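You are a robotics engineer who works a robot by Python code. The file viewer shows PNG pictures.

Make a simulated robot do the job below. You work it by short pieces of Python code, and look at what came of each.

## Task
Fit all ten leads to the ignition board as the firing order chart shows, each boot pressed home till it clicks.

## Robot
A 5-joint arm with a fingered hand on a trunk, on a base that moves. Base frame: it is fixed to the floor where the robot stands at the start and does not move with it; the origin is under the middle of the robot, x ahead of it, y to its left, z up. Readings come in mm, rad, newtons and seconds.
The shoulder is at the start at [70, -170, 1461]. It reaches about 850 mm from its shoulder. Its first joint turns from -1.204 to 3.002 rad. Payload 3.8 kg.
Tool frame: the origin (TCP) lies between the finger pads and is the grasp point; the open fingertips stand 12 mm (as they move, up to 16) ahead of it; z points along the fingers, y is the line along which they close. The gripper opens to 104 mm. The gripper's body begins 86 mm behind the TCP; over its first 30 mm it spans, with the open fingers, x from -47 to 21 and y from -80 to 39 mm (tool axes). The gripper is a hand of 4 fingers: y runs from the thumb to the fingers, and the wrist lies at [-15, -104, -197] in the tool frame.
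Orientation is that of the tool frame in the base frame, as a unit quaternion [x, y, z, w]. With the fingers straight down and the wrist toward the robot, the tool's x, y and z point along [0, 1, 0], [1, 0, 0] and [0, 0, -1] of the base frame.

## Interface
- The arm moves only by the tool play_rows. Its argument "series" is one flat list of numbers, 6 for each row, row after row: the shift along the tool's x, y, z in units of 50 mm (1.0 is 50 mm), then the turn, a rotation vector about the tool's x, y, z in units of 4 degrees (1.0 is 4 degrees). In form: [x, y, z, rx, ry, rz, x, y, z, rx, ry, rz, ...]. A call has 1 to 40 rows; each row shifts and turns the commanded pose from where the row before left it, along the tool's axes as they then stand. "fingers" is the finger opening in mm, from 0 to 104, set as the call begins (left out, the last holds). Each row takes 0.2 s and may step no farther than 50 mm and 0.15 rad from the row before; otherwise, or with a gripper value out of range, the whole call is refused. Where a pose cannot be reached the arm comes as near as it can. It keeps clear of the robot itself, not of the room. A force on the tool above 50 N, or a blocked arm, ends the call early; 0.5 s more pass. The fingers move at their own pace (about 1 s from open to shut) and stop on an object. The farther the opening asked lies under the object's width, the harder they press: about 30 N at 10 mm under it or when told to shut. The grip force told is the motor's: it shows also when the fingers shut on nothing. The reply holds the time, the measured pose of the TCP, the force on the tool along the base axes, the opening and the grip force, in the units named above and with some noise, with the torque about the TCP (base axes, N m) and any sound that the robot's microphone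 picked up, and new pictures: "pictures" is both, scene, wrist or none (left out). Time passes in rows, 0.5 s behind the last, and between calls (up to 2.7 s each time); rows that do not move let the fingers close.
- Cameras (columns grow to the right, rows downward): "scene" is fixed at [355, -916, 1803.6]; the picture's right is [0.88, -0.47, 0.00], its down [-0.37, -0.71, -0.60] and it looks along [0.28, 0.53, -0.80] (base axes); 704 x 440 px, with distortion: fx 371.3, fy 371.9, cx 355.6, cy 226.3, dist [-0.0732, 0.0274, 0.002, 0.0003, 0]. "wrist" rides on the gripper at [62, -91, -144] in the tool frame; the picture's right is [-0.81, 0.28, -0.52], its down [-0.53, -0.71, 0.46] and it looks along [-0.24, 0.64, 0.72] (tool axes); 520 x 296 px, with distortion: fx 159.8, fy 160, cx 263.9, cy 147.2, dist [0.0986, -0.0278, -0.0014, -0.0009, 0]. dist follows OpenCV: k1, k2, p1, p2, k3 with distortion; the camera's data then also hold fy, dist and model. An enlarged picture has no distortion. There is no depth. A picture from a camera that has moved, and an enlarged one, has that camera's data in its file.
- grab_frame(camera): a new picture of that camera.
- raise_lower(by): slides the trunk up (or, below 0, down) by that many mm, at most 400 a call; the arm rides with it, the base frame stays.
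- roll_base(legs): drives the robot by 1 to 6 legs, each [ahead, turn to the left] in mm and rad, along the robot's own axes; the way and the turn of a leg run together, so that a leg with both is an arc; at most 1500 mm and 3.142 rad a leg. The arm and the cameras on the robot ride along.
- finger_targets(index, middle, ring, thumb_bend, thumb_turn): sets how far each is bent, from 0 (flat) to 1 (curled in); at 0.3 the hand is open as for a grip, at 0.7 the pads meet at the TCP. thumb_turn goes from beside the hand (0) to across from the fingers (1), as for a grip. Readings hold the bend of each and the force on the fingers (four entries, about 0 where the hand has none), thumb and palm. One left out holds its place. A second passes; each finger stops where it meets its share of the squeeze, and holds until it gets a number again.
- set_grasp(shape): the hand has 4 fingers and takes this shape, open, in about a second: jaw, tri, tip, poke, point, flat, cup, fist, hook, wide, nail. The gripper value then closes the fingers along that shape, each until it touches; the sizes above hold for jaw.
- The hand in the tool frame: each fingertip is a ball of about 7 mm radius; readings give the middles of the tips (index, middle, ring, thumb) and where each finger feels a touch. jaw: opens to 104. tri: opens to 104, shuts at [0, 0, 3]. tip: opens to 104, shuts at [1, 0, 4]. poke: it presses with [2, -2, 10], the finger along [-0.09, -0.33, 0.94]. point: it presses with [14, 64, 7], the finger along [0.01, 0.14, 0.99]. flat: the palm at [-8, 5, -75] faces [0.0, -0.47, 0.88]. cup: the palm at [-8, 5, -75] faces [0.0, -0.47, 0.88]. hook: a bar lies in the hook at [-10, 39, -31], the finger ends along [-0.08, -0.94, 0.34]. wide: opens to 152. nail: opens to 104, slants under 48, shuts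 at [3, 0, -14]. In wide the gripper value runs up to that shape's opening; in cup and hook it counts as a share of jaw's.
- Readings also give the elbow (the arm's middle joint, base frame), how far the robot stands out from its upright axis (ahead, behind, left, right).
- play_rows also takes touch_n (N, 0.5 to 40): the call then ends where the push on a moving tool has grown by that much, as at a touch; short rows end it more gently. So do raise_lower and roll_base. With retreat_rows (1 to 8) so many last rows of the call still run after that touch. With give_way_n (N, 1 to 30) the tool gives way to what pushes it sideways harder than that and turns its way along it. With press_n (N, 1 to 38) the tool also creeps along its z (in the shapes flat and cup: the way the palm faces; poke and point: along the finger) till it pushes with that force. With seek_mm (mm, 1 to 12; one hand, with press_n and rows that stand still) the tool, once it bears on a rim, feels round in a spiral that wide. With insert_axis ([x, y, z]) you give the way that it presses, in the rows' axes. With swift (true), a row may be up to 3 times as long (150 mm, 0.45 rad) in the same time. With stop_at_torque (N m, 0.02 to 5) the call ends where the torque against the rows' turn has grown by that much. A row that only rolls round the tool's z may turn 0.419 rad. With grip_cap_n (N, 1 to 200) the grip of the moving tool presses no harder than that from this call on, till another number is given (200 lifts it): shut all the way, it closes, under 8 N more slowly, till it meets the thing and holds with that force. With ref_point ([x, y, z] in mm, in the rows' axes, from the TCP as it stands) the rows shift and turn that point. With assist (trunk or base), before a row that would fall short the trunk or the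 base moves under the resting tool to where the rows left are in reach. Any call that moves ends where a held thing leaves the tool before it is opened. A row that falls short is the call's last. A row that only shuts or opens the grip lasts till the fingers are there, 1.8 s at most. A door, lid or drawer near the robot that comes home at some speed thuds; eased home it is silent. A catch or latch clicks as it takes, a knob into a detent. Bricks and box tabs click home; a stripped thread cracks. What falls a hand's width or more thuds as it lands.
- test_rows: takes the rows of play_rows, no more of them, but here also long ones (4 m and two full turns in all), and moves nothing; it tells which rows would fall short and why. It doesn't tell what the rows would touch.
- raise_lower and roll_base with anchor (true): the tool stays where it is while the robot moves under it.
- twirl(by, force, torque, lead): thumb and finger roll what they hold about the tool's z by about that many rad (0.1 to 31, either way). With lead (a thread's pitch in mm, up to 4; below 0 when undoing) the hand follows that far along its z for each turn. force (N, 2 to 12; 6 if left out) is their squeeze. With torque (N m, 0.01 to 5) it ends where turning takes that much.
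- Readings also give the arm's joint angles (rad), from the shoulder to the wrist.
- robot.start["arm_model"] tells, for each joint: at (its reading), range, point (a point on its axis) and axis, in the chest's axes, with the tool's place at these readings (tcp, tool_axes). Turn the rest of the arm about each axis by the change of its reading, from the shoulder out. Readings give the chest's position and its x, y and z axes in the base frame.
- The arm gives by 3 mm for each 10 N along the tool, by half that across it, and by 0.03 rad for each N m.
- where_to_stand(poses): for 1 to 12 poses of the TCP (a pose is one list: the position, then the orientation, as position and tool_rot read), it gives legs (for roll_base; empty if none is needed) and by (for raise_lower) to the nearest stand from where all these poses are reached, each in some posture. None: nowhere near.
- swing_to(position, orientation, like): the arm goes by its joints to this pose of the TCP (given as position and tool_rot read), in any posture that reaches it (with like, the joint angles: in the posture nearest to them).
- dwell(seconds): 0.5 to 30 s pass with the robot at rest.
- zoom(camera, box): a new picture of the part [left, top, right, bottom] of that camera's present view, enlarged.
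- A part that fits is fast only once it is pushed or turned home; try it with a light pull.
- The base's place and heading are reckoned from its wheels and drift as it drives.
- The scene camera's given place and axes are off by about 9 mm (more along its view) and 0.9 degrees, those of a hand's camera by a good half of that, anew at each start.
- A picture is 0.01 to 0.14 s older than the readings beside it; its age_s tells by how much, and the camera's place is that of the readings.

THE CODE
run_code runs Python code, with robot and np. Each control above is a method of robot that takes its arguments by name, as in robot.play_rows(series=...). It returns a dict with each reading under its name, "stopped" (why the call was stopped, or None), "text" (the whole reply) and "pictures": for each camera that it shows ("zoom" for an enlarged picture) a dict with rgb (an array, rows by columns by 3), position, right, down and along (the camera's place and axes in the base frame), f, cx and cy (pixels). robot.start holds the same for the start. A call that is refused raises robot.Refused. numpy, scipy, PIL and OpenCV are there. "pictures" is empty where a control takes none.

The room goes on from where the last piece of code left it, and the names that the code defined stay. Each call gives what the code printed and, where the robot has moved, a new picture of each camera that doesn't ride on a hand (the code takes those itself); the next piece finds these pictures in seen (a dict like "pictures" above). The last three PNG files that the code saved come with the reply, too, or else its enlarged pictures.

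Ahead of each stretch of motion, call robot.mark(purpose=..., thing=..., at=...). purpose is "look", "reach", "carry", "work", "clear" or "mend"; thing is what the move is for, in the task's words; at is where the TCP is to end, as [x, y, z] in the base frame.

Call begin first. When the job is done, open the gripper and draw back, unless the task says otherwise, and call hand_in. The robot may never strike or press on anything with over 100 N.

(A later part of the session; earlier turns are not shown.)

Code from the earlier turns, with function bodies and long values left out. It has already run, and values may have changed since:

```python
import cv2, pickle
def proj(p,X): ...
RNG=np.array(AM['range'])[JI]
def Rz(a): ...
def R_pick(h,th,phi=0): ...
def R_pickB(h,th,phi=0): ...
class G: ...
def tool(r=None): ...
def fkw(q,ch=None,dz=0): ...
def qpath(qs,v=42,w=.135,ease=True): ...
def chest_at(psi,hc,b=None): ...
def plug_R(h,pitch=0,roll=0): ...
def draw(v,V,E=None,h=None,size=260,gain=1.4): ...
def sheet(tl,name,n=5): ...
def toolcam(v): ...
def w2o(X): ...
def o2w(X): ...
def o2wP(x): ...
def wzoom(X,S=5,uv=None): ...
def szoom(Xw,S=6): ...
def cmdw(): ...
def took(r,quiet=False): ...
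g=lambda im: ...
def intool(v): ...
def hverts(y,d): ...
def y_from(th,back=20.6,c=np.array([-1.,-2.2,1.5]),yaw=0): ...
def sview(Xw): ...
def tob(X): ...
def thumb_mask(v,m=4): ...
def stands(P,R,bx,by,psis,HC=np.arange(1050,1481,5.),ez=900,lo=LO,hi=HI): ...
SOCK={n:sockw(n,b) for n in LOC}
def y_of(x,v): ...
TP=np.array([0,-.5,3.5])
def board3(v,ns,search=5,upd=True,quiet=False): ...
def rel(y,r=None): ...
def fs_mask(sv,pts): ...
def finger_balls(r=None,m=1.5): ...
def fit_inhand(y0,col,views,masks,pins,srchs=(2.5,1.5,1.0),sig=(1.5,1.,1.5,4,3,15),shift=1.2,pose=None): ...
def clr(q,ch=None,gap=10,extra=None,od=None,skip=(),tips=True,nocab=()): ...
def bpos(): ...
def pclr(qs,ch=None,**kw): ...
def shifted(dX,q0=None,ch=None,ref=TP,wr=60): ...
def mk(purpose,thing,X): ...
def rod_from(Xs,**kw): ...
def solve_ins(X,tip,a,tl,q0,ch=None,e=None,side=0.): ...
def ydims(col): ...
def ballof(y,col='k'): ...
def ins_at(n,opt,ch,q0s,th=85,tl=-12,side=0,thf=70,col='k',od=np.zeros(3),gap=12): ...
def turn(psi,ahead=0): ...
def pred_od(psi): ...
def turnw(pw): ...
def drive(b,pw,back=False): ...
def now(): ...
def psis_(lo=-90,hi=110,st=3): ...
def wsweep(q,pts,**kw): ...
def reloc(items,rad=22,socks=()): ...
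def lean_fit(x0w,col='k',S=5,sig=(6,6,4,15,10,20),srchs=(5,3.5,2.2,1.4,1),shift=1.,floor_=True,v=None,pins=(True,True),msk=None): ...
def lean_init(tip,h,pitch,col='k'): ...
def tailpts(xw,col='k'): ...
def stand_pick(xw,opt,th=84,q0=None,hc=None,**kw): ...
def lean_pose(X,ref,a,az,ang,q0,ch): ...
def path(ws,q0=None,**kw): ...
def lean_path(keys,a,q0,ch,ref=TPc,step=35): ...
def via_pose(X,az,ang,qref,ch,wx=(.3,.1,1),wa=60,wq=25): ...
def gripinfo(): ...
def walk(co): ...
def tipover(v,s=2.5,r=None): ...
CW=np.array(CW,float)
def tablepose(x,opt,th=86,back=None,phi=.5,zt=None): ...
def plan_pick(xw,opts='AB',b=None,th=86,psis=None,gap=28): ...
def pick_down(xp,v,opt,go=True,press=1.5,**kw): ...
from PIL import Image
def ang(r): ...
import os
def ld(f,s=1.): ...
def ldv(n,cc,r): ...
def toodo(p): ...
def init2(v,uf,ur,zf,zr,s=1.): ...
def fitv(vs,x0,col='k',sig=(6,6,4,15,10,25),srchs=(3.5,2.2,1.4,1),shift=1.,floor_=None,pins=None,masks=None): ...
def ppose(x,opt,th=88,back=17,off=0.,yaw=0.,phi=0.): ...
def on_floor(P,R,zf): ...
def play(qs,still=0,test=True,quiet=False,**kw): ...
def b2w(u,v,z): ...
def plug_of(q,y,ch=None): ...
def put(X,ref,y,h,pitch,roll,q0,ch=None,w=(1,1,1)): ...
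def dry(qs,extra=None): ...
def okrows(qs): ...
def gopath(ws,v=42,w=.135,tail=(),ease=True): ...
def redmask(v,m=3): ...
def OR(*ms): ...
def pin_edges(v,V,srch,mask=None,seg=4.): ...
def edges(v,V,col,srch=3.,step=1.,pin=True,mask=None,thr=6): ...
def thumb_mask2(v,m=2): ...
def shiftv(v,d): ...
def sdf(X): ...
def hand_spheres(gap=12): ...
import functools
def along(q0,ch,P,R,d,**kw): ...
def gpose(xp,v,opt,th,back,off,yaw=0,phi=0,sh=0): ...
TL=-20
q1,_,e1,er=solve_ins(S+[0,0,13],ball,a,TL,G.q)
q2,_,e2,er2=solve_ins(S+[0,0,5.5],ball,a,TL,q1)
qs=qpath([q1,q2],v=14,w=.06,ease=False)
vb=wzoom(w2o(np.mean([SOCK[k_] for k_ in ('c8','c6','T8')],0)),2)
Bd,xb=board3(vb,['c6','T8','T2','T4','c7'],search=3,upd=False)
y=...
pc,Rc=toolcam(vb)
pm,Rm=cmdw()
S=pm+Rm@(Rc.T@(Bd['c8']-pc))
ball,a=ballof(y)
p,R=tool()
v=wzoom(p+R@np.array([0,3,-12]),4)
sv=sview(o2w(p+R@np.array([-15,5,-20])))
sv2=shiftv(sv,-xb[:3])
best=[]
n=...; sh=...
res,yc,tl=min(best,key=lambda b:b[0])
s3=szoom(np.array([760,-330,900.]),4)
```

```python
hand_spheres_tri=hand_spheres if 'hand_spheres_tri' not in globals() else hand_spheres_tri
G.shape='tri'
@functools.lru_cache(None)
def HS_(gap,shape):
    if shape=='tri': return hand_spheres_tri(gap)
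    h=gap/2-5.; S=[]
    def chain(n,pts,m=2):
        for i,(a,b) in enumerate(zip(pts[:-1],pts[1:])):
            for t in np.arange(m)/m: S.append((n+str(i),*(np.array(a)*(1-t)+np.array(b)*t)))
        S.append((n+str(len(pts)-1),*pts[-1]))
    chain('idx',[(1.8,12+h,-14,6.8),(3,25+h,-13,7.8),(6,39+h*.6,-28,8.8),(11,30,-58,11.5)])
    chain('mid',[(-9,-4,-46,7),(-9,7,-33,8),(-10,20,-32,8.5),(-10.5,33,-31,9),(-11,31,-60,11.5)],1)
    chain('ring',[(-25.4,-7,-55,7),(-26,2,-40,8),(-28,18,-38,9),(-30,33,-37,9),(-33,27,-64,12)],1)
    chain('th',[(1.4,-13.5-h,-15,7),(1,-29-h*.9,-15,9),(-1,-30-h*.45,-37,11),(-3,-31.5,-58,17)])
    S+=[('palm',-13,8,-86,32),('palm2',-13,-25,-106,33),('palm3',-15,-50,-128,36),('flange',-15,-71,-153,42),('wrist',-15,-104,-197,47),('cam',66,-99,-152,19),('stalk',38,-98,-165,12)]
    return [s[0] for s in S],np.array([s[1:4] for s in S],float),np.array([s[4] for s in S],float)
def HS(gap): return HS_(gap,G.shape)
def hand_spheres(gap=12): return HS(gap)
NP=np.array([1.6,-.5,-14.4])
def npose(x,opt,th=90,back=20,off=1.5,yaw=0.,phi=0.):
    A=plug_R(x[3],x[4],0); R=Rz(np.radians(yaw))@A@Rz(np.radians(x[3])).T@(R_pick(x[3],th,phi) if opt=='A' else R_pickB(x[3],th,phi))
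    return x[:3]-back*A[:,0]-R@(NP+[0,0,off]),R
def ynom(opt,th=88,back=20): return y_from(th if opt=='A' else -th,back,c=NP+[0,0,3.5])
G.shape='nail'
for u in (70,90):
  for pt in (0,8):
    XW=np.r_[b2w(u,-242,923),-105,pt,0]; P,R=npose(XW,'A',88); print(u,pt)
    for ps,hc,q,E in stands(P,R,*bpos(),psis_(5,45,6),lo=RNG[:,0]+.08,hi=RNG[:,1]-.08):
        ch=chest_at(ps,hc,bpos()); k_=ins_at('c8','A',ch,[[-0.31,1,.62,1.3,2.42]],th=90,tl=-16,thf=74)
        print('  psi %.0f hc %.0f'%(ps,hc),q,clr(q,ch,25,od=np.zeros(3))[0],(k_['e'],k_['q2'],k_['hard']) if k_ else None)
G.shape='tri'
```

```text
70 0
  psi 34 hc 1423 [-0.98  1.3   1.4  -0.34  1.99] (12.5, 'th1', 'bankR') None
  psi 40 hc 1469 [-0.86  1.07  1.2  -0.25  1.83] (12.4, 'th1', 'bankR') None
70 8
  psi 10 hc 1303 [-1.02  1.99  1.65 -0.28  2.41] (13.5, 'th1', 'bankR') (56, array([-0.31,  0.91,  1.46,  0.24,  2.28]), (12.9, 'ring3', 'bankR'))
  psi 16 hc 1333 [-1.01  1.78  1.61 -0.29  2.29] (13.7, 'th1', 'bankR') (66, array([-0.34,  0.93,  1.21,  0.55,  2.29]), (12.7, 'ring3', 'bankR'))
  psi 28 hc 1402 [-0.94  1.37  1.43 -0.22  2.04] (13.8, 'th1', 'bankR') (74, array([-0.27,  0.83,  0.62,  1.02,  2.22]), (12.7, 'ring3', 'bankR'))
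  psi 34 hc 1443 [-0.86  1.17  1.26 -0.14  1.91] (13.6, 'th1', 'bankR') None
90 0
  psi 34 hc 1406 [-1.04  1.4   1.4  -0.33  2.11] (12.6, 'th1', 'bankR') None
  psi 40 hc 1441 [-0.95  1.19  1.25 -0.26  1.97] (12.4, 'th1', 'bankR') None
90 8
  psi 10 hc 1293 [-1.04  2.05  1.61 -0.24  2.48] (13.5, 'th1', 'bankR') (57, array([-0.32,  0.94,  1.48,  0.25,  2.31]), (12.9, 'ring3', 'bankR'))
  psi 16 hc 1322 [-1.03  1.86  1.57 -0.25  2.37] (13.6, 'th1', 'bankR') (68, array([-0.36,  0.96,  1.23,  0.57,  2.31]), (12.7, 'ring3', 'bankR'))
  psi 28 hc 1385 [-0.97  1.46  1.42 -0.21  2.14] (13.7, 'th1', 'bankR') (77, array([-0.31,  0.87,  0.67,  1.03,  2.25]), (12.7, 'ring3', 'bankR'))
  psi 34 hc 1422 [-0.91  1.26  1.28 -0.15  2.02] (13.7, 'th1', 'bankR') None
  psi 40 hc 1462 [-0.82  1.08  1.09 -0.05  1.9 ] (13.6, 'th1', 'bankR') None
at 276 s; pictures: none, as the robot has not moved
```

```python
G.shape='nail'
for pt in (-8,0,8):
    XW=np.r_[b2w(85,-238,928),-105,pt,0]; P,R=npose(XW,'A',88); print(pt)
    for ps,hc,q,E in stands(P,R,*bpos(),psis_(-50,30,6),lo=RNG[:,0]+.08,hi=RNG[:,1]-.08):
        ch=chest_at(ps,hc,bpos()); k_=ins_at('c8','A',ch,[[-0.31,1,.62,1.3,2.42],[-.2,.6,1.4,0,2]],th=90,tl=-16,thf=74)
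        print('  psi %.0f hc %.0f'%(ps,hc),q,clr(q,ch,25,od=np.zeros(3))[0],(k_['e'],k_['q2'],k_['hard']) if k_ else None)
G.shape='tri'
```

```text
-8
  psi -14 hc 1380 [ 0.47  0.15  1.25 -1.07 -0.06] (9.1, 'th1', 'bankR') (22, array([ 0.12,  0.1 ,  1.29, -0.06,  1.51]), (10.2, 'wrist', 'mod'))
0
  psi -32 hc 1391 [ 0.7  -0.15  0.83 -0.89 -0.25] (10.4, 'th1', 'bankR') (14, array([ 0.28, -0.24,  0.99,  0.07,  1.16]), (8.2, 'wrist', 'mod'))
8
  psi -2 hc 1230 [-0.98  2.43  1.66 -0.17  2.67] (12.3, 'th1', 'bankR') (28, array([-0.07,  0.6 ,  1.88, -0.49,  2.01]), (13.1, 'ring3', 'bankR'))
  psi 4 hc 1269 [-1.02  2.24  1.65 -0.23  2.57] (12.3, 'th1', 'bankR') (40, array([-0.22,  0.8 ,  1.7 , -0.14,  2.2 ]), (13.2, 'ring3', 'bankR'))
  psi 10 hc 1300 [-1.03  2.04  1.63 -0.27  2.47] (12.3, 'th1', 'bankR') (56, array([-0.31,  0.92,  1.47,  0.25,  2.29]), (12.9, 'ring3', 'bankR'))
  psi 16 hc 1330 [-1.03  1.84  1.59 -0.28  2.35] (12.3, 'th1', 'bankR') (67, array([-0.35,  0.94,  1.22,  0.56,  2.29]), (12.7, 'ring3', 'bankR'))
  psi 22 hc 1361 [-1.    1.64  1.53 -0.26  2.24] (13.3, 'th1', 'bankR') (73, array([-0.34,  0.91,  0.96,  0.8 ,  2.27]), (12.7, 'ring3', 'bankR'))
at 276 s; pictures: none, as the robot has not moved
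```

```python
Xs_=np.array([[660,-635,995],[675,-590,1040],[700,-520,1050],[725,-430,985],[738,-345,912],[745,-285,864.]])
Rr=rod_from(Xs_); pc_=o2wP(plug_of(G.q,yc)); a0=plug_R(*pc_[3:5])[:,0]; rear0=pc_[:3]-40*a0
for i in range(2): X=Rr.solve(rear0,-a0)
print('tail now',X[-1].round(),Rr.T[-1].round(2))
tgt=np.r_[b2w(80,-240,927),-108,0,0]; a1=plug_R(*tgt[3:5])[:,0]; rear1=tgt[:3]-40*a1
for t in np.linspace(0,1,7)[1:]:
    aa=a0+(a1-a0)*t; aa/=np.linalg.norm(aa); X=Rr.solve(rear0+(rear1-rear0)*t+[0,0,30*t*(1-t)],-aa)
print('tail laid',X[-1].round()); print(np.c_[tob(X[:12]).round(),Rr._N[:12].round()])
G.shape='nail'
for pt in (-6,0,6):
  for yaw in (-12,-22):
    XW=np.r_[b2w(80,-240,928),-108,pt,0]; P,R=npose(XW,'A',88,yaw=yaw); print(pt,yaw)
    for ps,hc,q,E in stands(P,R,*bpos(),psis_(8,35,6),lo=RNG[:,0]+.08,hi=RNG[:,1]-.08):
        ch=chest_at(ps,hc,bpos()); k_=ins_at('c8','A',ch,[[-0.31,1,.62,1.3,2.42],[-.2,.6,1.4,0,2]],th=90,tl=-16,thf=74)
        print('  psi %.0f hc %.0f'%(ps,hc),q,clr(q,ch,25,od=np.zeros(3))[0],(k_['e'],k_['q2'],k_['hard']) if k_ else None)
G.shape='tri'
```

```text
tail now [ 684. -246.  862.] [ 0.05  0.87 -0.48]
tail laid [ 687. -252.  865.]
[[  97. -204.  927.    0.]
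 [ 104. -189.  927.    0.]
 [ 109. -173.  926.    0.]
 [ 114. -157.  926.    0.]
 [ 118. -141.  924.    0.]
 [ 122. -125.  923.  315.]
 [ 126. -109.  920.  477.]
 [ 129.  -93.  917.    0.]
 [ 133.  -77.  913.    0.]
 [ 136.  -62.  909.    0.]
 [ 139.  -46.  905.    0.]
 [ 142.  -30.  900.    0.]]
-6 -12
-6 -22
  psi 10 hc 1439 [ 0.14  0.57  1.3  -1.11  0.84] (1.2, 'th1', 'bankR') (44, array([-0.08,  0.55,  0.98,  0.42,  1.96]), (13.2, 'ring3', 'bankR'))
0 -12
0 -22
6 -12
6 -22
at 276 s; pictures: none, as the robot has not moved
```

```python
G.shape='nail'; yn=ynom('A',88); refN=yn[:3]
for pt in (-6,0,6):
  for q0 in ([-.3,.8,1.5,-.9,1.],[-.9,1.3,1.4,-.2,2.]):
    q=put(w2o(b2w(80,-240,928)),refN,yn,-110,pt,0,np.array(q0),w=(.5,2,.05)); print(pt,q,plug_of(q,yn)[3:],clr(q,gap=25)[0])
G.shape='tri'
for q0 in ([-.3,.8,1.5,-.9,1.],[-.6,1.1,1.2,.2,1.8]):
    q=put(w2o(b2w(80,-240,926)),yc[:3],yc,-108,0,0,np.array(q0),w=(.5,2,.05)); print(q,plug_of(q,yc)[3:],clr(q,gap=25)[0],fkw(q)[1][:,2])
```

```text
-6 [-0.65  1.11  1.51 -0.68  1.58] [-109.98   -6.      9.26] (8.1, 'th1', 'bankR')
-6 [-0.65  1.11  1.51 -0.68  1.58] [-109.98   -6.      9.26] (8.1, 'th1', 'bankR')
0 [-0.71  1.16  1.49 -0.56  1.73] [-109.98    0.      8.3 ] (8.7, 'th1', 'bankR')
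0 [-0.71  1.16  1.49 -0.56  1.73] [-109.98    0.      8.3 ] (8.7, 'th1', 'bankR')
6 [-0.76  1.21  1.45 -0.42  1.87] [-109.98    6.      6.4 ] (10.3, 'th1', 'bankR')
6 [-0.76  1.21  1.45 -0.42  1.87] [-109.98    6.      6.4 ] (10.3, 'th1', 'bankR')
[-0.74  1.15  1.25 -0.04  1.94] [-108.     -0.     -0.56] (16.9, 'th1', 'bankR') [ 0.14  0.26 -0.95]
[-0.74  1.15  1.25 -0.04  1.94] [-108.     -0.     -0.56] (16.9, 'th1', 'bankR') [ 0.14  0.26 -0.95]
at 276 s; pictures: none, as the robot has not moved
```

```python
x0=plug_of(G.q,yc); qd=put(w2o(b2w(78,-243,927)),yc[:3],yc,-109,0,0,np.array([-.74,1.15,1.25,-.04,1.94]),w=(.5,2,.05)); x1=plug_of(qd,yc); ws=[]; q=G.q
for t,s_,zb in ((.25,.25,9),(.5,.55,20),(.75,.85,19),(.92,.98,9)):
    X=x0[:3]+(x1[:3]-x0[:3])*[s_,s_,t]+[0,0,zb]; q=put(X,yc[:3],yc,x0[3]+(x1[3]-x0[3])*t,x0[4]+(x1[4]-x0[4])*t,0,q,w=(.5,2,.02)); ws.append(q)
qs=gopath(ws+[qd],v=24,w=.1); bl_,a_=ballof(yc); ex=[[*bl_,3.2]]
for q in qs: print(q,plug_of(q,yc).round(),clr(q,extra=ex,gap=2)[0])
assert pclr(qs,extra=ex,gap=2)[0][0]>6
mk('mend','blue lead for cylinder 8',o2w(fkw(qd)[0]))
play(qs,test=False); print(G.last['finger forces'],G.last['fingertips'],G.last.get('touch'))
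p,R=tool(); v=wzoom(p+R@np.array([10,3,-12]),3); sv=sview(o2w(p+R@np.array([15,5,-20])))
Image.fromarray(np.hstack([cv2.resize(g(v['rgb']),(900,512)),cv2.resize(g(sv['rgb']),(816,512))])).save('a.png')
```

```text
[-0.17  0.8   0.46  1.2   2.09] [ 660. -647.  963.  -93.   57.   16.] (17.1, 'plug', 'bankR')
[-0.24  0.84  0.56  1.11  2.08] [ 659. -653.  963.  -94.   52.   13.] (18.4, 'plug', 'bankR')
[-0.33  0.89  0.67  1.01  2.07] [ 657. -659.  963.  -95.   47.    9.] (21.9, 'plug', 'bankR')
[-0.41  0.94  0.76  0.91  2.07] [ 655. -667.  963.  -97.   42.    6.] (20.7, 'mid0', 'bankR')
[-0.49  1.    0.85  0.82  2.08] [ 653. -675.  965.  -98.   37.    2.] (20.2, 'mid0', 'bankR')
[-0.57  1.06  0.92  0.72  2.1 ] [ 652. -683.  966. -100.   32.   -1.] (19.3, 'mid0', 'bankR')
[-0.64  1.11  0.99  0.62  2.12] [ 650. -691.  964. -101.   27.   -3.] (17.1, 'mid0', 'bankR')
[-0.7   1.17  1.05  0.52  2.13] [ 649. -701.  963. -102.   22.   -5.] (20.3, 'mid0', 'bankR')
[-0.76  1.21  1.1   0.41  2.15] [ 647. -709.  958. -104.   16.   -6.] (20.0, 'th0', 'bankR')
[-0.79  1.21  1.17  0.26  2.13] [ 645. -713.  948. -106.   11.   -6.] (16.0, 'th0', 'bankR')
[-0.79  1.21  1.21  0.13  2.09] [ 644. -719.  940. -107.    6.   -5.] (20.5, 'th1', 'bankR')
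[-0.78  1.19  1.25  0.02  2.03] [ 644. -723.  933. -108.    2.   -3.] (24.2, 'th1', 'bankR')
[-0.75  1.16  1.26 -0.04  1.97] [ 644. -723.  927. -109.   -0.   -1.] (21.7, 'th0', 'plate')
t 279.4 stop None pos [ 644.7 -707.2  905.9] F [0.1, -0.1, 0.0] M [0.0, -0.02, -0.01] gap 3.0 grip 10.0 hc 1417.9 psi 28.1 {'touch': [[10.3, 14.1, -14.4], [-7.2, 13.5, -16.8], None, None]}
[1.6, 0.4, 0.2, 0.0, 0.0, 0.0] [[8.7, 8.6, 3.3], [-8.5, -1.3, 0.7], [-25.6, -4.4, -64.6], [2.5, 1.5, -1.0]] [[10.3, 14.1, -14.4], [-7.2, 13.5, -16.8], None, None]
at 279 s; pictures: scene, a.png
```

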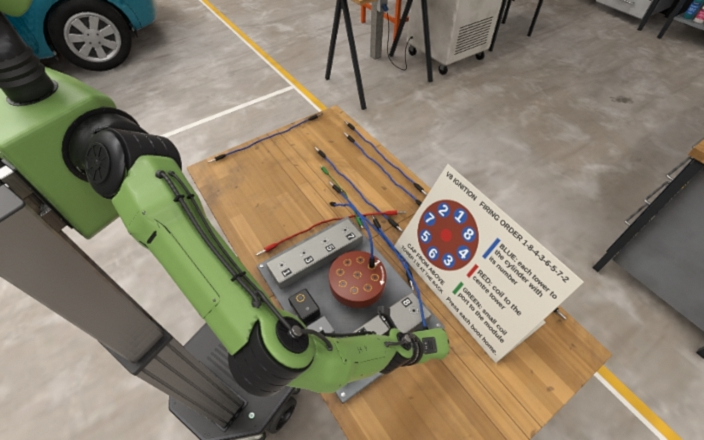

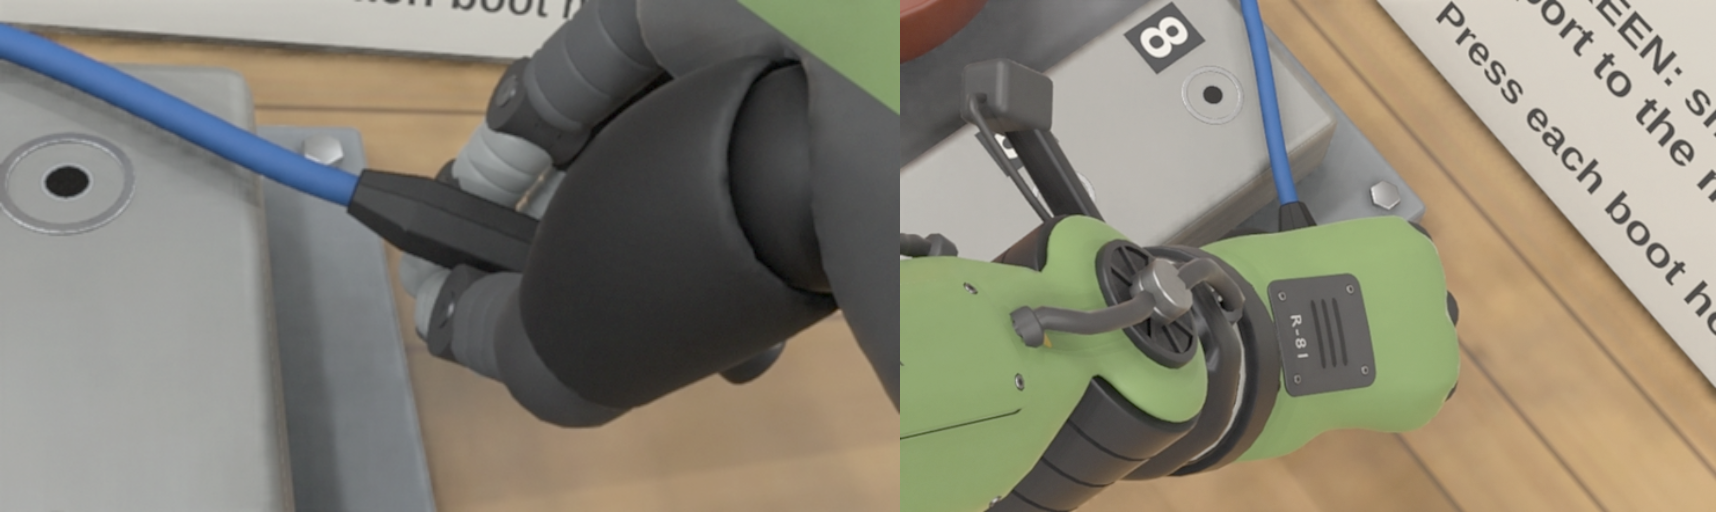

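```python
qd2=put(w2o(b2w(50,-238,925)),yc[:3],yc,-110,0,0,G.q,w=(.5,2,.05)); print(plug_of(qd2,yc),clr(qd2,gap=30))
play(gopath([qd2],v=16),test=False)
play([qd2],still=2,fingers=30,test=False); print(G.last['finger forces'],G.last['fingertips'],G.last.get('touch'))
p,R=tool(); v=wzoom(p+R@np.array([10,3,-12]),3); sv=sview(o2w(p+R@np.array([35,5,-20])))
Image.fromarray(np.hstack([cv2.resize(g(v['rgb']),(900,512)),cv2.resize(g(sv['rgb']),(816,512))])).save('a.png')
```

```text
[ 615.31 -721.09  925.   -109.99   -0.     -6.96] ((12.3, 'th1', 'bankR'), (186.0, 'cam', '1'))
t 280.7 stop None pos [ 614.5 -707.5  904.4] F [0.3, 0.5, 0.0] M [-0.02, -0.01, -0.03] gap 1.6 grip 10.5 hc 1415.6 psi 28.1 {'touch': [[9.9, 12.4, -14.6], None, None, None]}
t 281.7 stop None pos [ 611.4 -707.1  901.4] F [0.4, -0.2, -0.3] M [0.02, 0.0, 0.0] gap 22.5 grip 0.1 hc 1415.6 psi 28.1 {'mean force': [0.08, -0.2, 0.22]}
[0.0, 0.1, 0.1, 0.0, 0.0, 0.1] [[9.3, 21.1, 4.3], [-8.8, 14.1, 2.0], [-24.8, -7.3, -61.3], [0.6, -15.6, 1.5]] None
at 282 s; pictures: scene, a.png
```

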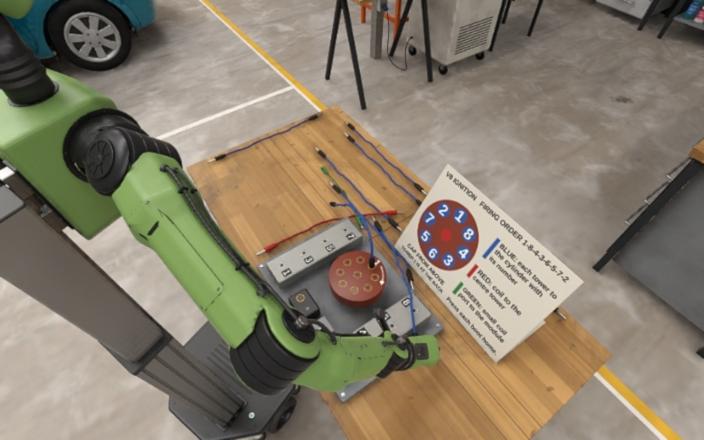

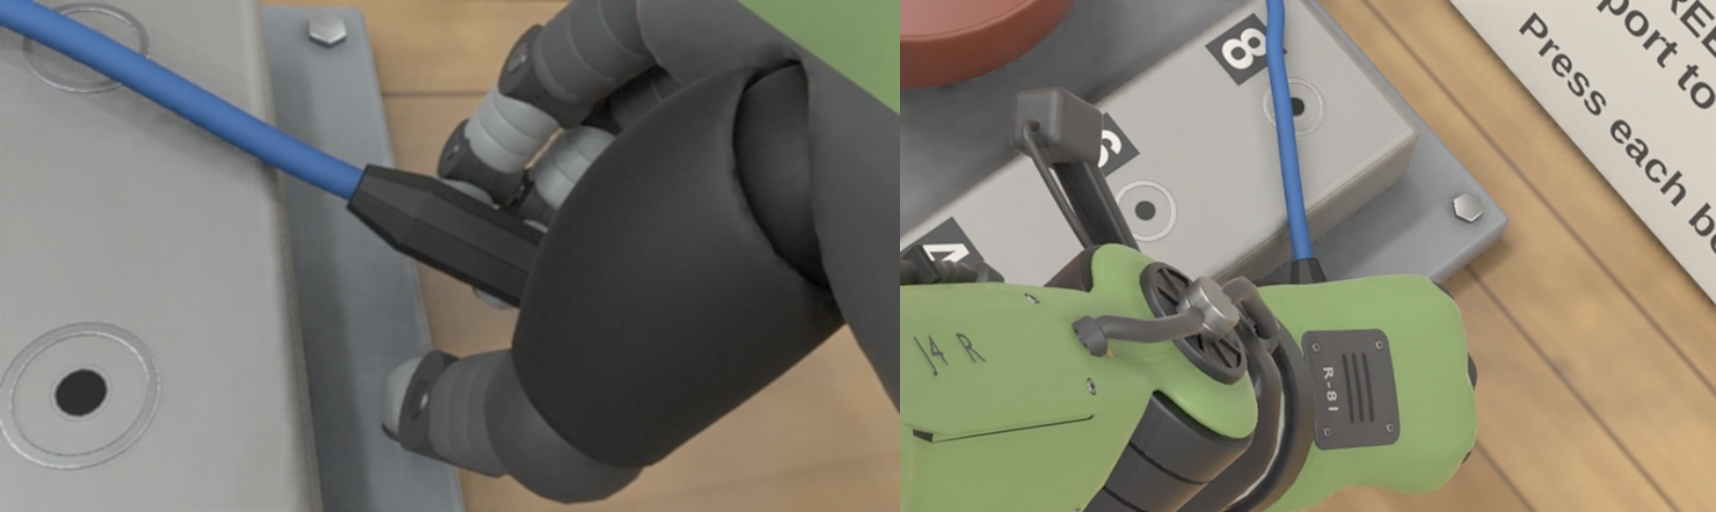

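```python
pm,Rm=cmdw(); qa=shifted(Rm@np.array([0,6,-6.])); qb=shifted(Rm@np.array([0,7,-30.]),wr=20); qc=shifted(Rm@np.array([0,7,0.])+[0,0,56],wr=20)
qs=gopath([qa,qb,qc],v=16); print([fkw(q)[1][:,2] for q in (qa,qc)])
play(qs,fingers=44,test=False)
took(robot.set_grasp(shape='nail')); G.shape='nail'
p,R=tool(); xg=np.r_[615,-721,922,-110,2,0]; v=wzoom(xg[:3]+[4,12,0],4); sv=sview(o2w(xg[:3]+[4,12,0]))
Image.fromarray(np.hstack([cv2.resize(g(v['rgb']),(900,512)),cv2.resize(g(sv['rgb']),(816,512))])).save('a.png')
```

```text
[array([ 0.05,  0.29, -0.96]), array([-0.16,  0.47, -0.87])]
t 283.5 stop None pos [ 620.  -709.5  958. ] F [-0.4, 0.2, -0.1] M [0.02, -0.01, 0.01] gap 44.2 grip 0.0 hc 1417.4 psi 28.1 
t 284.4 stop None pos [ 620.1 -709.5  957.8] F [-0.5, -0.2, 0.2] M [-0.01, 0.04, 0.0] gap 93.1 grip 0.0 hc 1417.4 psi 28.1
at 285 s; pictures: scene, a.png
```

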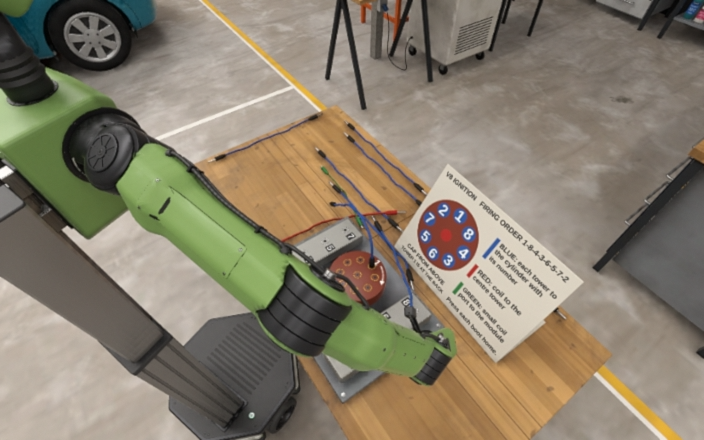

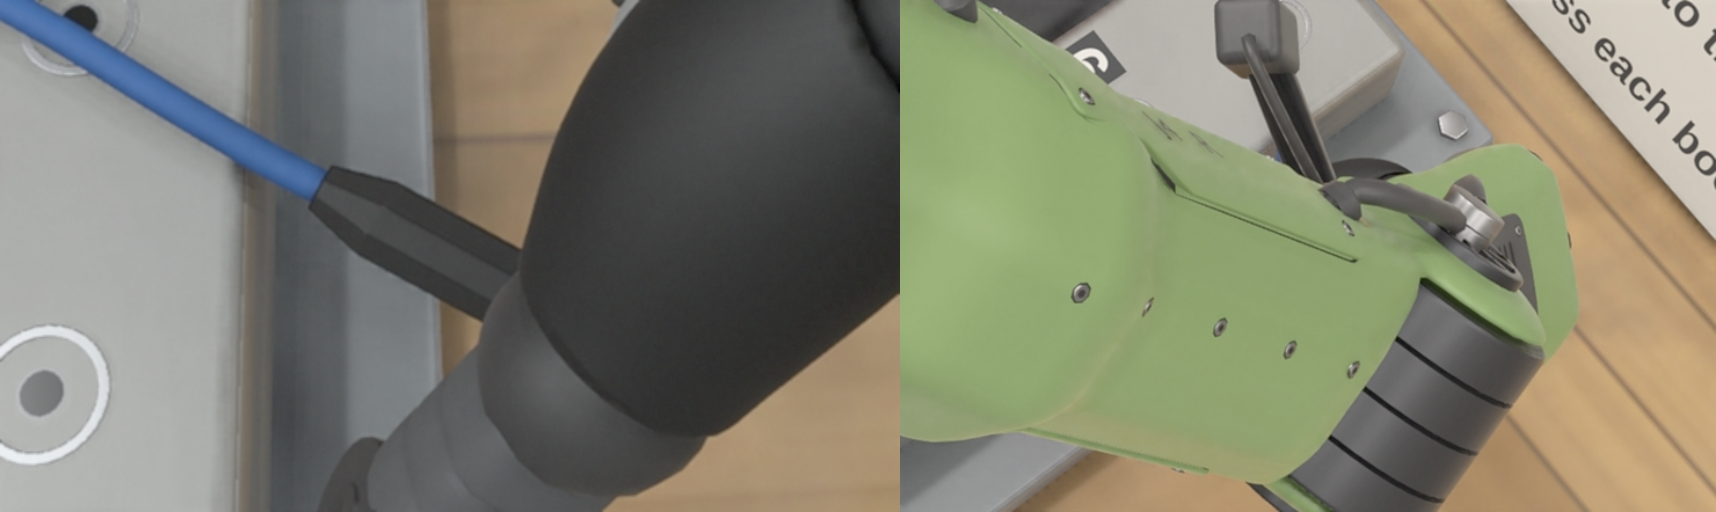

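```python
Ls=sorted([f[:-5] for f in os.listdir('pics') if f.endswith('zoom.json')])[-4:]; print(Ls)
vA=ldv(Ls[0],CW,G.log[-3]); print(vA['position'],G.log[-3]['position'])
BdA,xbA=board3(vA,['c8','c6'],search=6,upd=False); BdB,xbB=board3(v,['c8','c6'],search=6,upd=False)
def tmask(v,m=2.):
    """the thumb's pixels, tri or nail, at any opening"""
    t=np.array(v['r']['fingertips'][3]); vt=intool(v); h=-t[1]-13.5; k_=np.clip((2.3-t[2])/17.3,0,1)
    d=np.array([0,-21-h*.85,-7.])*(1-k_)+np.array([1,-29-h*.9,-15.])*k_; mp=np.array([-1,-28-h*.45,-27.])*(1-k_)+np.array([-1,-30-h*.45,-37.])*k_
    pts=[(t,7.6),(d,9.5),(mp,11.5),(np.array([-3,-31.5-h*.1,-58]),17.5),(np.array([-8,-28,-85.]),22),(np.array([-13,-25,-106.]),33)]
    M=np.zeros(v['rgb'].shape[:2],np.uint8)
    for (a,ra),(b,rb) in zip(pts[:-1],pts[1:]):
        for s in np.linspace(0,1,8):
            c=a+(b-a)*s; u=proj(vt,c); cv2.circle(M,(int(u[0]),int(u[1])),int((ra+(rb-ra)*s)*v['f']/((c-vt['position'])@vt['along'])+m),1,-1)
    f=lambda c:(not(0<=c[0]<M.shape[1] and 0<=c[1]<M.shape[0])) or M[int(c[1]),int(c[0])]>0
    f.M=M; return f
vA2=shiftv(vA,xbA[:3]-xbB[:3])
x0=init2(v,(527,300),(320,183),921,922,900/520.)
for pt in (0,6):
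    x0[4]=pt; x=fitv([v,vA2],x0,sig=(5,5,4,10,8,25),masks=[tmask(v),tmask(vA)],pins=[False,False],shift=.7,srchs=(3,2,1.4,.9))
sheet(G.tl,'a.png'); print(tob(o2w(x[:3])))
```

```text
['746_zoom', '747_zoom', '752_zoom', '753_zoom']
[ 543.06 -663.04 1054.19] [611.4, -707.1, 901.4]
board [-0.3 -0.8  1.1  0.1 -0.7  1.5] [('c8', 608, 21.1), ('c6', 10128, 0.0)]
board [-1.6 -0.8 -0.   0.   0.   0. ] [('c6', 9549, 0.0)]
fit [ 613.36 -720.57  915.86 -112.36    6.67    5.08] sd [0.2 0.2 0.5 0.2 0.5 0.8] shift [-0.02 -0.05 -0.16] [104, 100] 0.1
fit [ 613.38 -720.58  915.81 -112.32    6.79    5.04] sd [0.2 0.2 0.5 0.2 0.5 0.8] shift [-0.02 -0.05 -0.16] [104, 100] 0.11
[  48.14 -237.25  915.81]
at 285 s; pictures: a.png
```

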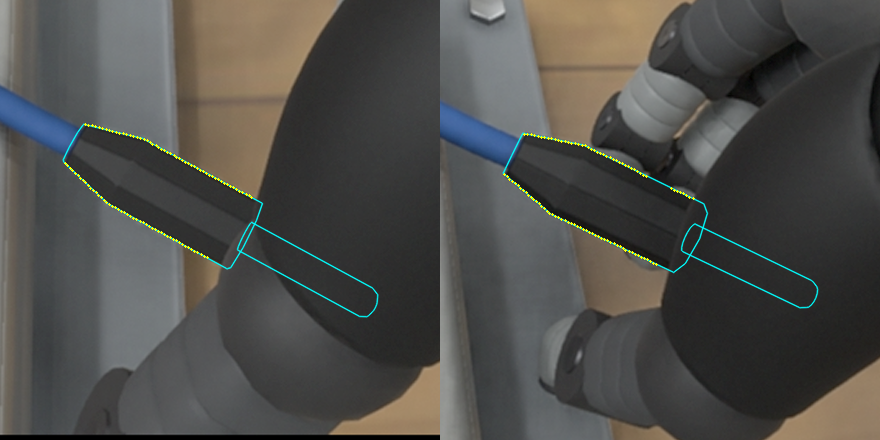

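```python
xp=x+[0,0,1,0,0,0]
def grip_q(xp,v,opt,th=88,back=20,off=2.3,yaw=0,up=0,q0=None,ch=None,wroll=.05,roll=0,sh=0):
    """arm-only grip on a free boot: the roll about the pin takes up what five joints cannot do"""
    c=(NP if G.shape=='nail' else TP)+[0,-sh,off+up]; y=y_from(th if opt=='A' else -th,back,c=c); pc,Rc=toolcam(v); pm,Rm=cmdw()
    X=xp[:3]-back*plug_R(*xp[3:5])[:,0]-(pc-pm); q=put(X,c,y,xp[3]+yaw,xp[4],roll,G.q if q0 is None else q0,ch,w=(.7,2,wroll)); return q,plug_of(q,y,ch)
for yaw in (0,6,12):
    q,xx=grip_q(xp,v,'A',yaw=yaw); print(yaw,q,xx[3:],clr(q,gap=27))
qg,xx=grip_q(xp,v,'A',yaw=6); qh,xh=grip_q(xp,v,'A',yaw=6,up=16,q0=qg); print(qh,xh,fkw(qh)[0],cmdw()[0])
# the fingers close to the narrow opening while the hand is still over the boot
play([G.q+(qh-G.q)*t for t in (.05,.15,.3)],fingers=27,test=False); print(G.last['fingertips'])
play(gopath([qh,qg],v=10,w=.06),test=False); print(G.last['finger forces'],G.last['fingertips'],G.last.get('touch'))
p,R=tool(); v=wzoom(p+R@np.array([3,0,-12]),5); sv=sview(o2w(p+R@np.array([5,0,-12])))
Image.fromarray(np.hstack([cv2.resize(g(v['rgb']),(900,512)),cv2.resize(g(sv['rgb']),(816,512))])).save('b.png')
xp2=fitv([v],xp,sig=(1.5,1.5,1.5,3,3,25),masks=[tmask(v)],pins=[False],srchs=(3,2,1.4,.9)); sheet(G.tl,'a.png'); y=y_of(xp2,v); print(y); rel(y)
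```

```text
0 [-0.85  1.23  1.49 -0.42  1.97] [-112.32    6.79    2.77] ((3.6, 'th1', 'bankR'), (140.5, 'cam', '1'))
6 [-0.87  1.25  1.44 -0.3   1.91] [-106.32    6.79    1.56] ((7.2, 'th1', 'bankR'), (152.0, 'cam', '1'))
12 [-0.87  1.25  1.4  -0.19  1.83] [-100.32    6.79    0.98] ((10.8, 'th1', 'bankR'), (163.2, 'cam', '1'))
[-1.02  1.43  1.46 -0.24  2.13] [ 617.41 -720.95  917.5  -106.33    6.79   -3.17] [ 623.15 -703.93  923.58] [ 619.72 -709.32  958.31]
t 285.6 stop None pos [ 623.6 -709.5  942.1] F [-0.1, -0.3, 0.0] M [-0.03, 0.0, 0.0] gap 39.6 grip 0.1 hc 1417.4 psi 28.1 
[[2.1, 24.5, -14.0], [-9.4, -4.2, -47.4], [-24.5, -6.3, -55.7], [1.0, -24.8, -15.1]]
t 288.2 stop None pos [ 624.8 -701.4  907.8] F [0.5, -0.1, 0.8] M [0.0, 0.0, 0.04] gap 26.4 grip 0.1 hc 1417.2 psi 28.1 
[0.1, 0.0, 0.0, 0.0, 0.1, 0.0] [[2.2, 20.9, -12.9], [-9.4, -4.2, -47.4], [-25.1, -6.0, -54.8], [1.9, -21.1, -15.2]] None
fit [ 613.87 -721.8   917.66 -112.1     7.13   14.76] sd [0.4 0.2 0.5 0.9 1.  5.2] shift [] [70] 0.12
[-20.17  -3.05 -11.83  87.85  -5.87   0.  ]
   index back 24.7 boot outward by 0.2 side 21.4
   middle back 11.9 boot outward by 35.0 side -2.4
   thumb back 20.2 boot outward by 2.5 side -20.1
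at 288 s; pictures: scene, b.png, a.png
```

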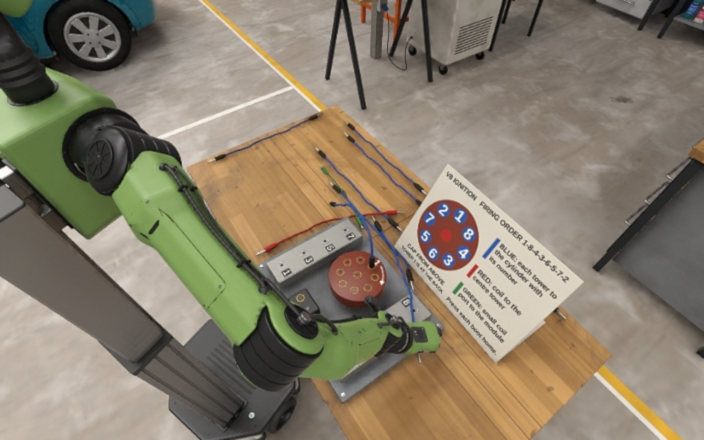

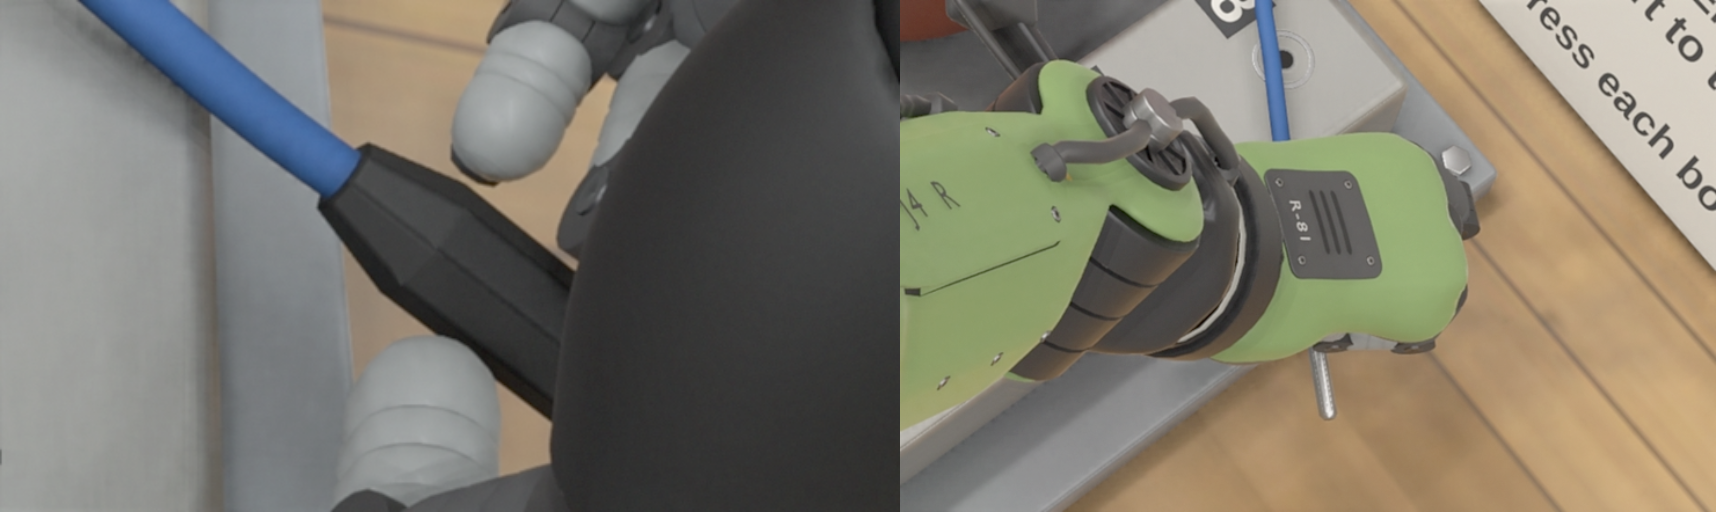

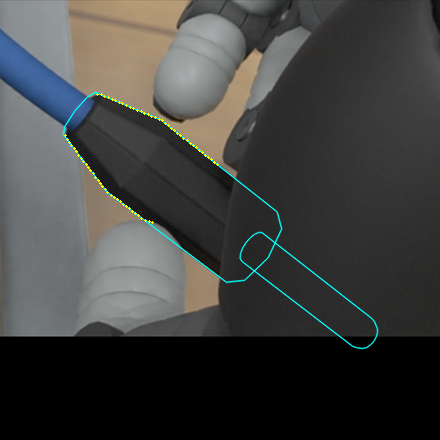

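```python
mk('reach','blue lead for cylinder 8',o2w(cmdw()[0]))
play([G.q],still=4,fingers=0,grip_cap_n=26,test=False); print(G.last['finger forces'],G.last['fingertips'],G.last.get('touch'),G.last['bend'])
p,R=tool(); v=wzoom(p+R@np.array([5,0,-12]),6); sv=sview(o2w(p+R@np.array([-15,0,-12])))
y=y_from(88,21,c=NP+[0,0,2])
y,sh,n,res=fit_inhand(y,'k',[v],[tmask(v)],(False,),sig=(3,.8,3,8,4,30),srchs=(2.5,1.6,1)); print(y,n,res); rel(y); sheet(G.tl+[cv2.resize(g(v['rgb']),(808,460))[:,150:610]],'a.png')
```

```text
t 290.4 stop None pos [ 624.8 -701.2  908. ] F [0.6, 0.6, 1.2] M [0.06, 0.0, 0.0] gap 7.7 grip 25.6 hc 1417.2 psi 28.1 {'mean force': [-0.09, -0.01, 0.32], 'touch': [[1.7, 5.6, -8.5], None, None, [0.6, -9.2, -10.4]]}
[21.8, 0.1, 0.0, 0.0, 23.5, 0.0] [[3.6, 9.9, -13.4], [-8.1, -3.6, -58.2], [-25.6, -4.8, -65.3], [2.7, -14.2, -14.4]] [[1.7, 5.6, -8.5], None, None, [0.6, -9.2, -10.4]] [0.74, 1.0, 1.0, 0.5, 1.0]
[-19.75  -1.19  -7.51  81.98   0.41  17.34] [67] 0.15
   index back 23.9 boot outward by 2.6 side 11.3
   middle back 18.6 boot outward by 48.6 side -2.3
   thumb back 23.3 boot outward by 3.7 side -12.8
at 290 s; pictures: scene, a.png
```

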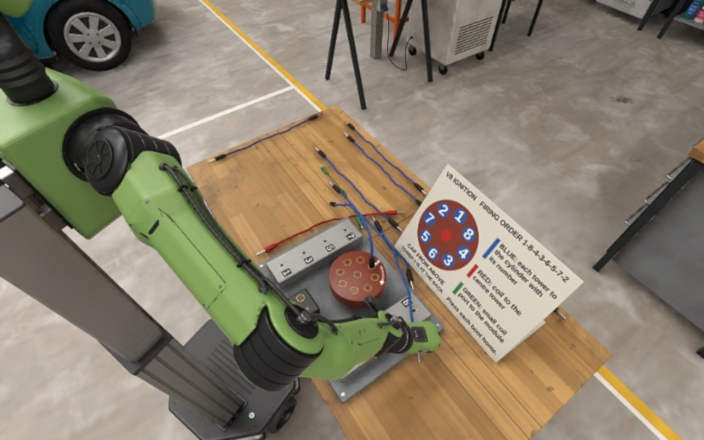

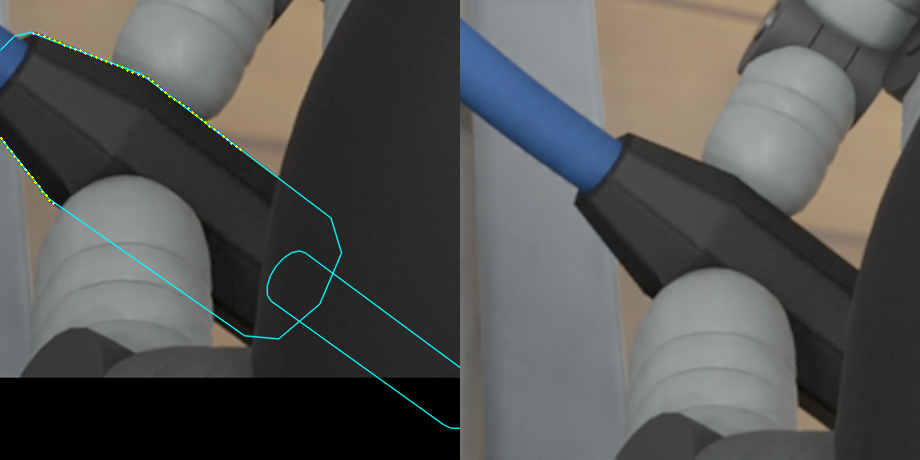

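```python
y=y_from(86,23,c=NP+[1,-1,4]); ball,a=ballof(y); S=w2o(SOCK['c8'])+[0,0,.6]
qe,_,e_,er=solve_ins(S+[0,0,18],ball,a,-15,np.array([-.3,.87,.67,1.03,2.25])); print(qe,e_,er)
x0=plug_of(G.q,y); x1=plug_of(qe,y); ws=[]; q=G.q; print(x0,x1)
for t,s_,zz in ((.12,.04,.4),(.35,.3,.85),(.65,.66,1.05)):
    X=x0[:3]+(x1[:3]-x0[:3])*[s_,s_,zz]; q=put(X,y[:3],y,x0[3]+(x1[3]-x0[3])*t,x0[4]+(x1[4]-x0[4])*t,0,q,w=(.5,2,.02)); ws.append(q)
qs=gopath(ws+[qe],v=28,w=.125); ex=[[*ball,3.2]]; print(len(qs),pclr(qs[1:],extra=ex,gap=10))
assert pclr(qs[1:],extra=ex,gap=10)[0][0]>5
mk('carry','blue lead to cylinder 8',o2w(fkw(qe)[0]))
play(qs,test=False); print(G.last['finger forces'],G.last['fingertips'],G.last.get('touch'))
p,R=tool(); v=wzoom(p+R@np.array([5,0,-10]),6); sv=sview(o2w(p+R@np.array([-22,0,-10]))); vb=wzoom(w2o(np.mean([SOCK[k_] for k_ in ('c8','c6','T8')],0)),2)
Image.fromarray(np.hstack([cv2.resize(g(v['rgb']),(900,512)),cv2.resize(g(sv['rgb']),(816,512))])).save('b.png')
Bd,xb=board3(vb,['c8','c6','T8','T2','c7'],search=4,upd=False); sv2=shiftv(sv,-xb[:3])
def fballs(r=None,m=0):
    r=r or G.last; p,R=tool(r); nm,C,rr=HS(max(r['finger_gap'],8)+2); return [(p+R@c,b+m) for n_,c,b in zip(nm,C,rr) if n_[:2] in('id','th')]
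best=[]
for th0 in (84,92,100):
    y1,sh,n,res=fit_inhand(y_from(th0,23,c=NP+[1,-1,4]),'k',[v,sv2],[tmask(v),fs_mask(sv2,fballs(m=0))],(False,True),sig=(3,1.5,3,8,6,30),srchs=(2,1.4,.9),shift=1.); print(y1,sh,n,res); best.append((res-.002*sum(n),y1,G.tl))
res,y,tl=min(best,key=lambda b:b[0]); rel(y); sheet(tl,'a.png')
```

```text
[-0.38  0.94  0.8   0.96  2.25] 75.71756715308473 3.906004675258146e-06
[ 616.88 -720.97  915.27 -106.08    9.08    1.52] [ 661.07 -625.05  964.62 -104.28   75.      0.  ]
12 ((15.3, 'plug', 'bankR', 10), (126.0, 'th1', '1', 10))
t 293.7 stop None pos [ 666.  -613.6  980. ] F [0.7, 0.6, -0.2] M [-0.03, 0.02, 0.03] gap 7.6 grip 26.1 hc 1417.0 psi 28.1 {'touch': [[0.9, 5.6, -9.3], None, None, [1.1, -9.0, -10.4]]}
[21.4, 0.1, 0.1, 0.0, 22.9, 0.0] [[3.6, 9.9, -13.4], [-8.1, -3.6, -58.2], [-24.6, -5.2, -66.0], [3.6, -13.7, -15.3]] [[0.9, 5.6, -9.3], None, None, [1.1, -9.0, -10.4]]
board [-0.1 -0.1  0.3  2.3  0.9  0.4] [('c8', 390, 18.4), ('c6', 6450, 0.0), ('T8', 3652, 0.1), ('T2', 1685, 0.2)]
[-19.8   -2.8  -12.59  94.94  -3.73  17.79] [-0.28  0.05 -0.11] [64, 104] 0.16
[-19.74  -3.02 -12.91  95.36  -3.99  17.54] [-0.2   0.11 -0.08] [64, 105] 0.17
[-19.69  -3.26 -13.28  95.87  -4.3   17.29] [-0.11  0.14 -0.04] [65, 105] 0.14
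   index back 24.1 boot outward by 2.5 side 11.4
   middle back 6.9 boot outward by 45.7 side -0.9
   thumb back 22.1 boot outward by 4.4 side -12.1
at 294 s; pictures: scene, b.png, a.png
```

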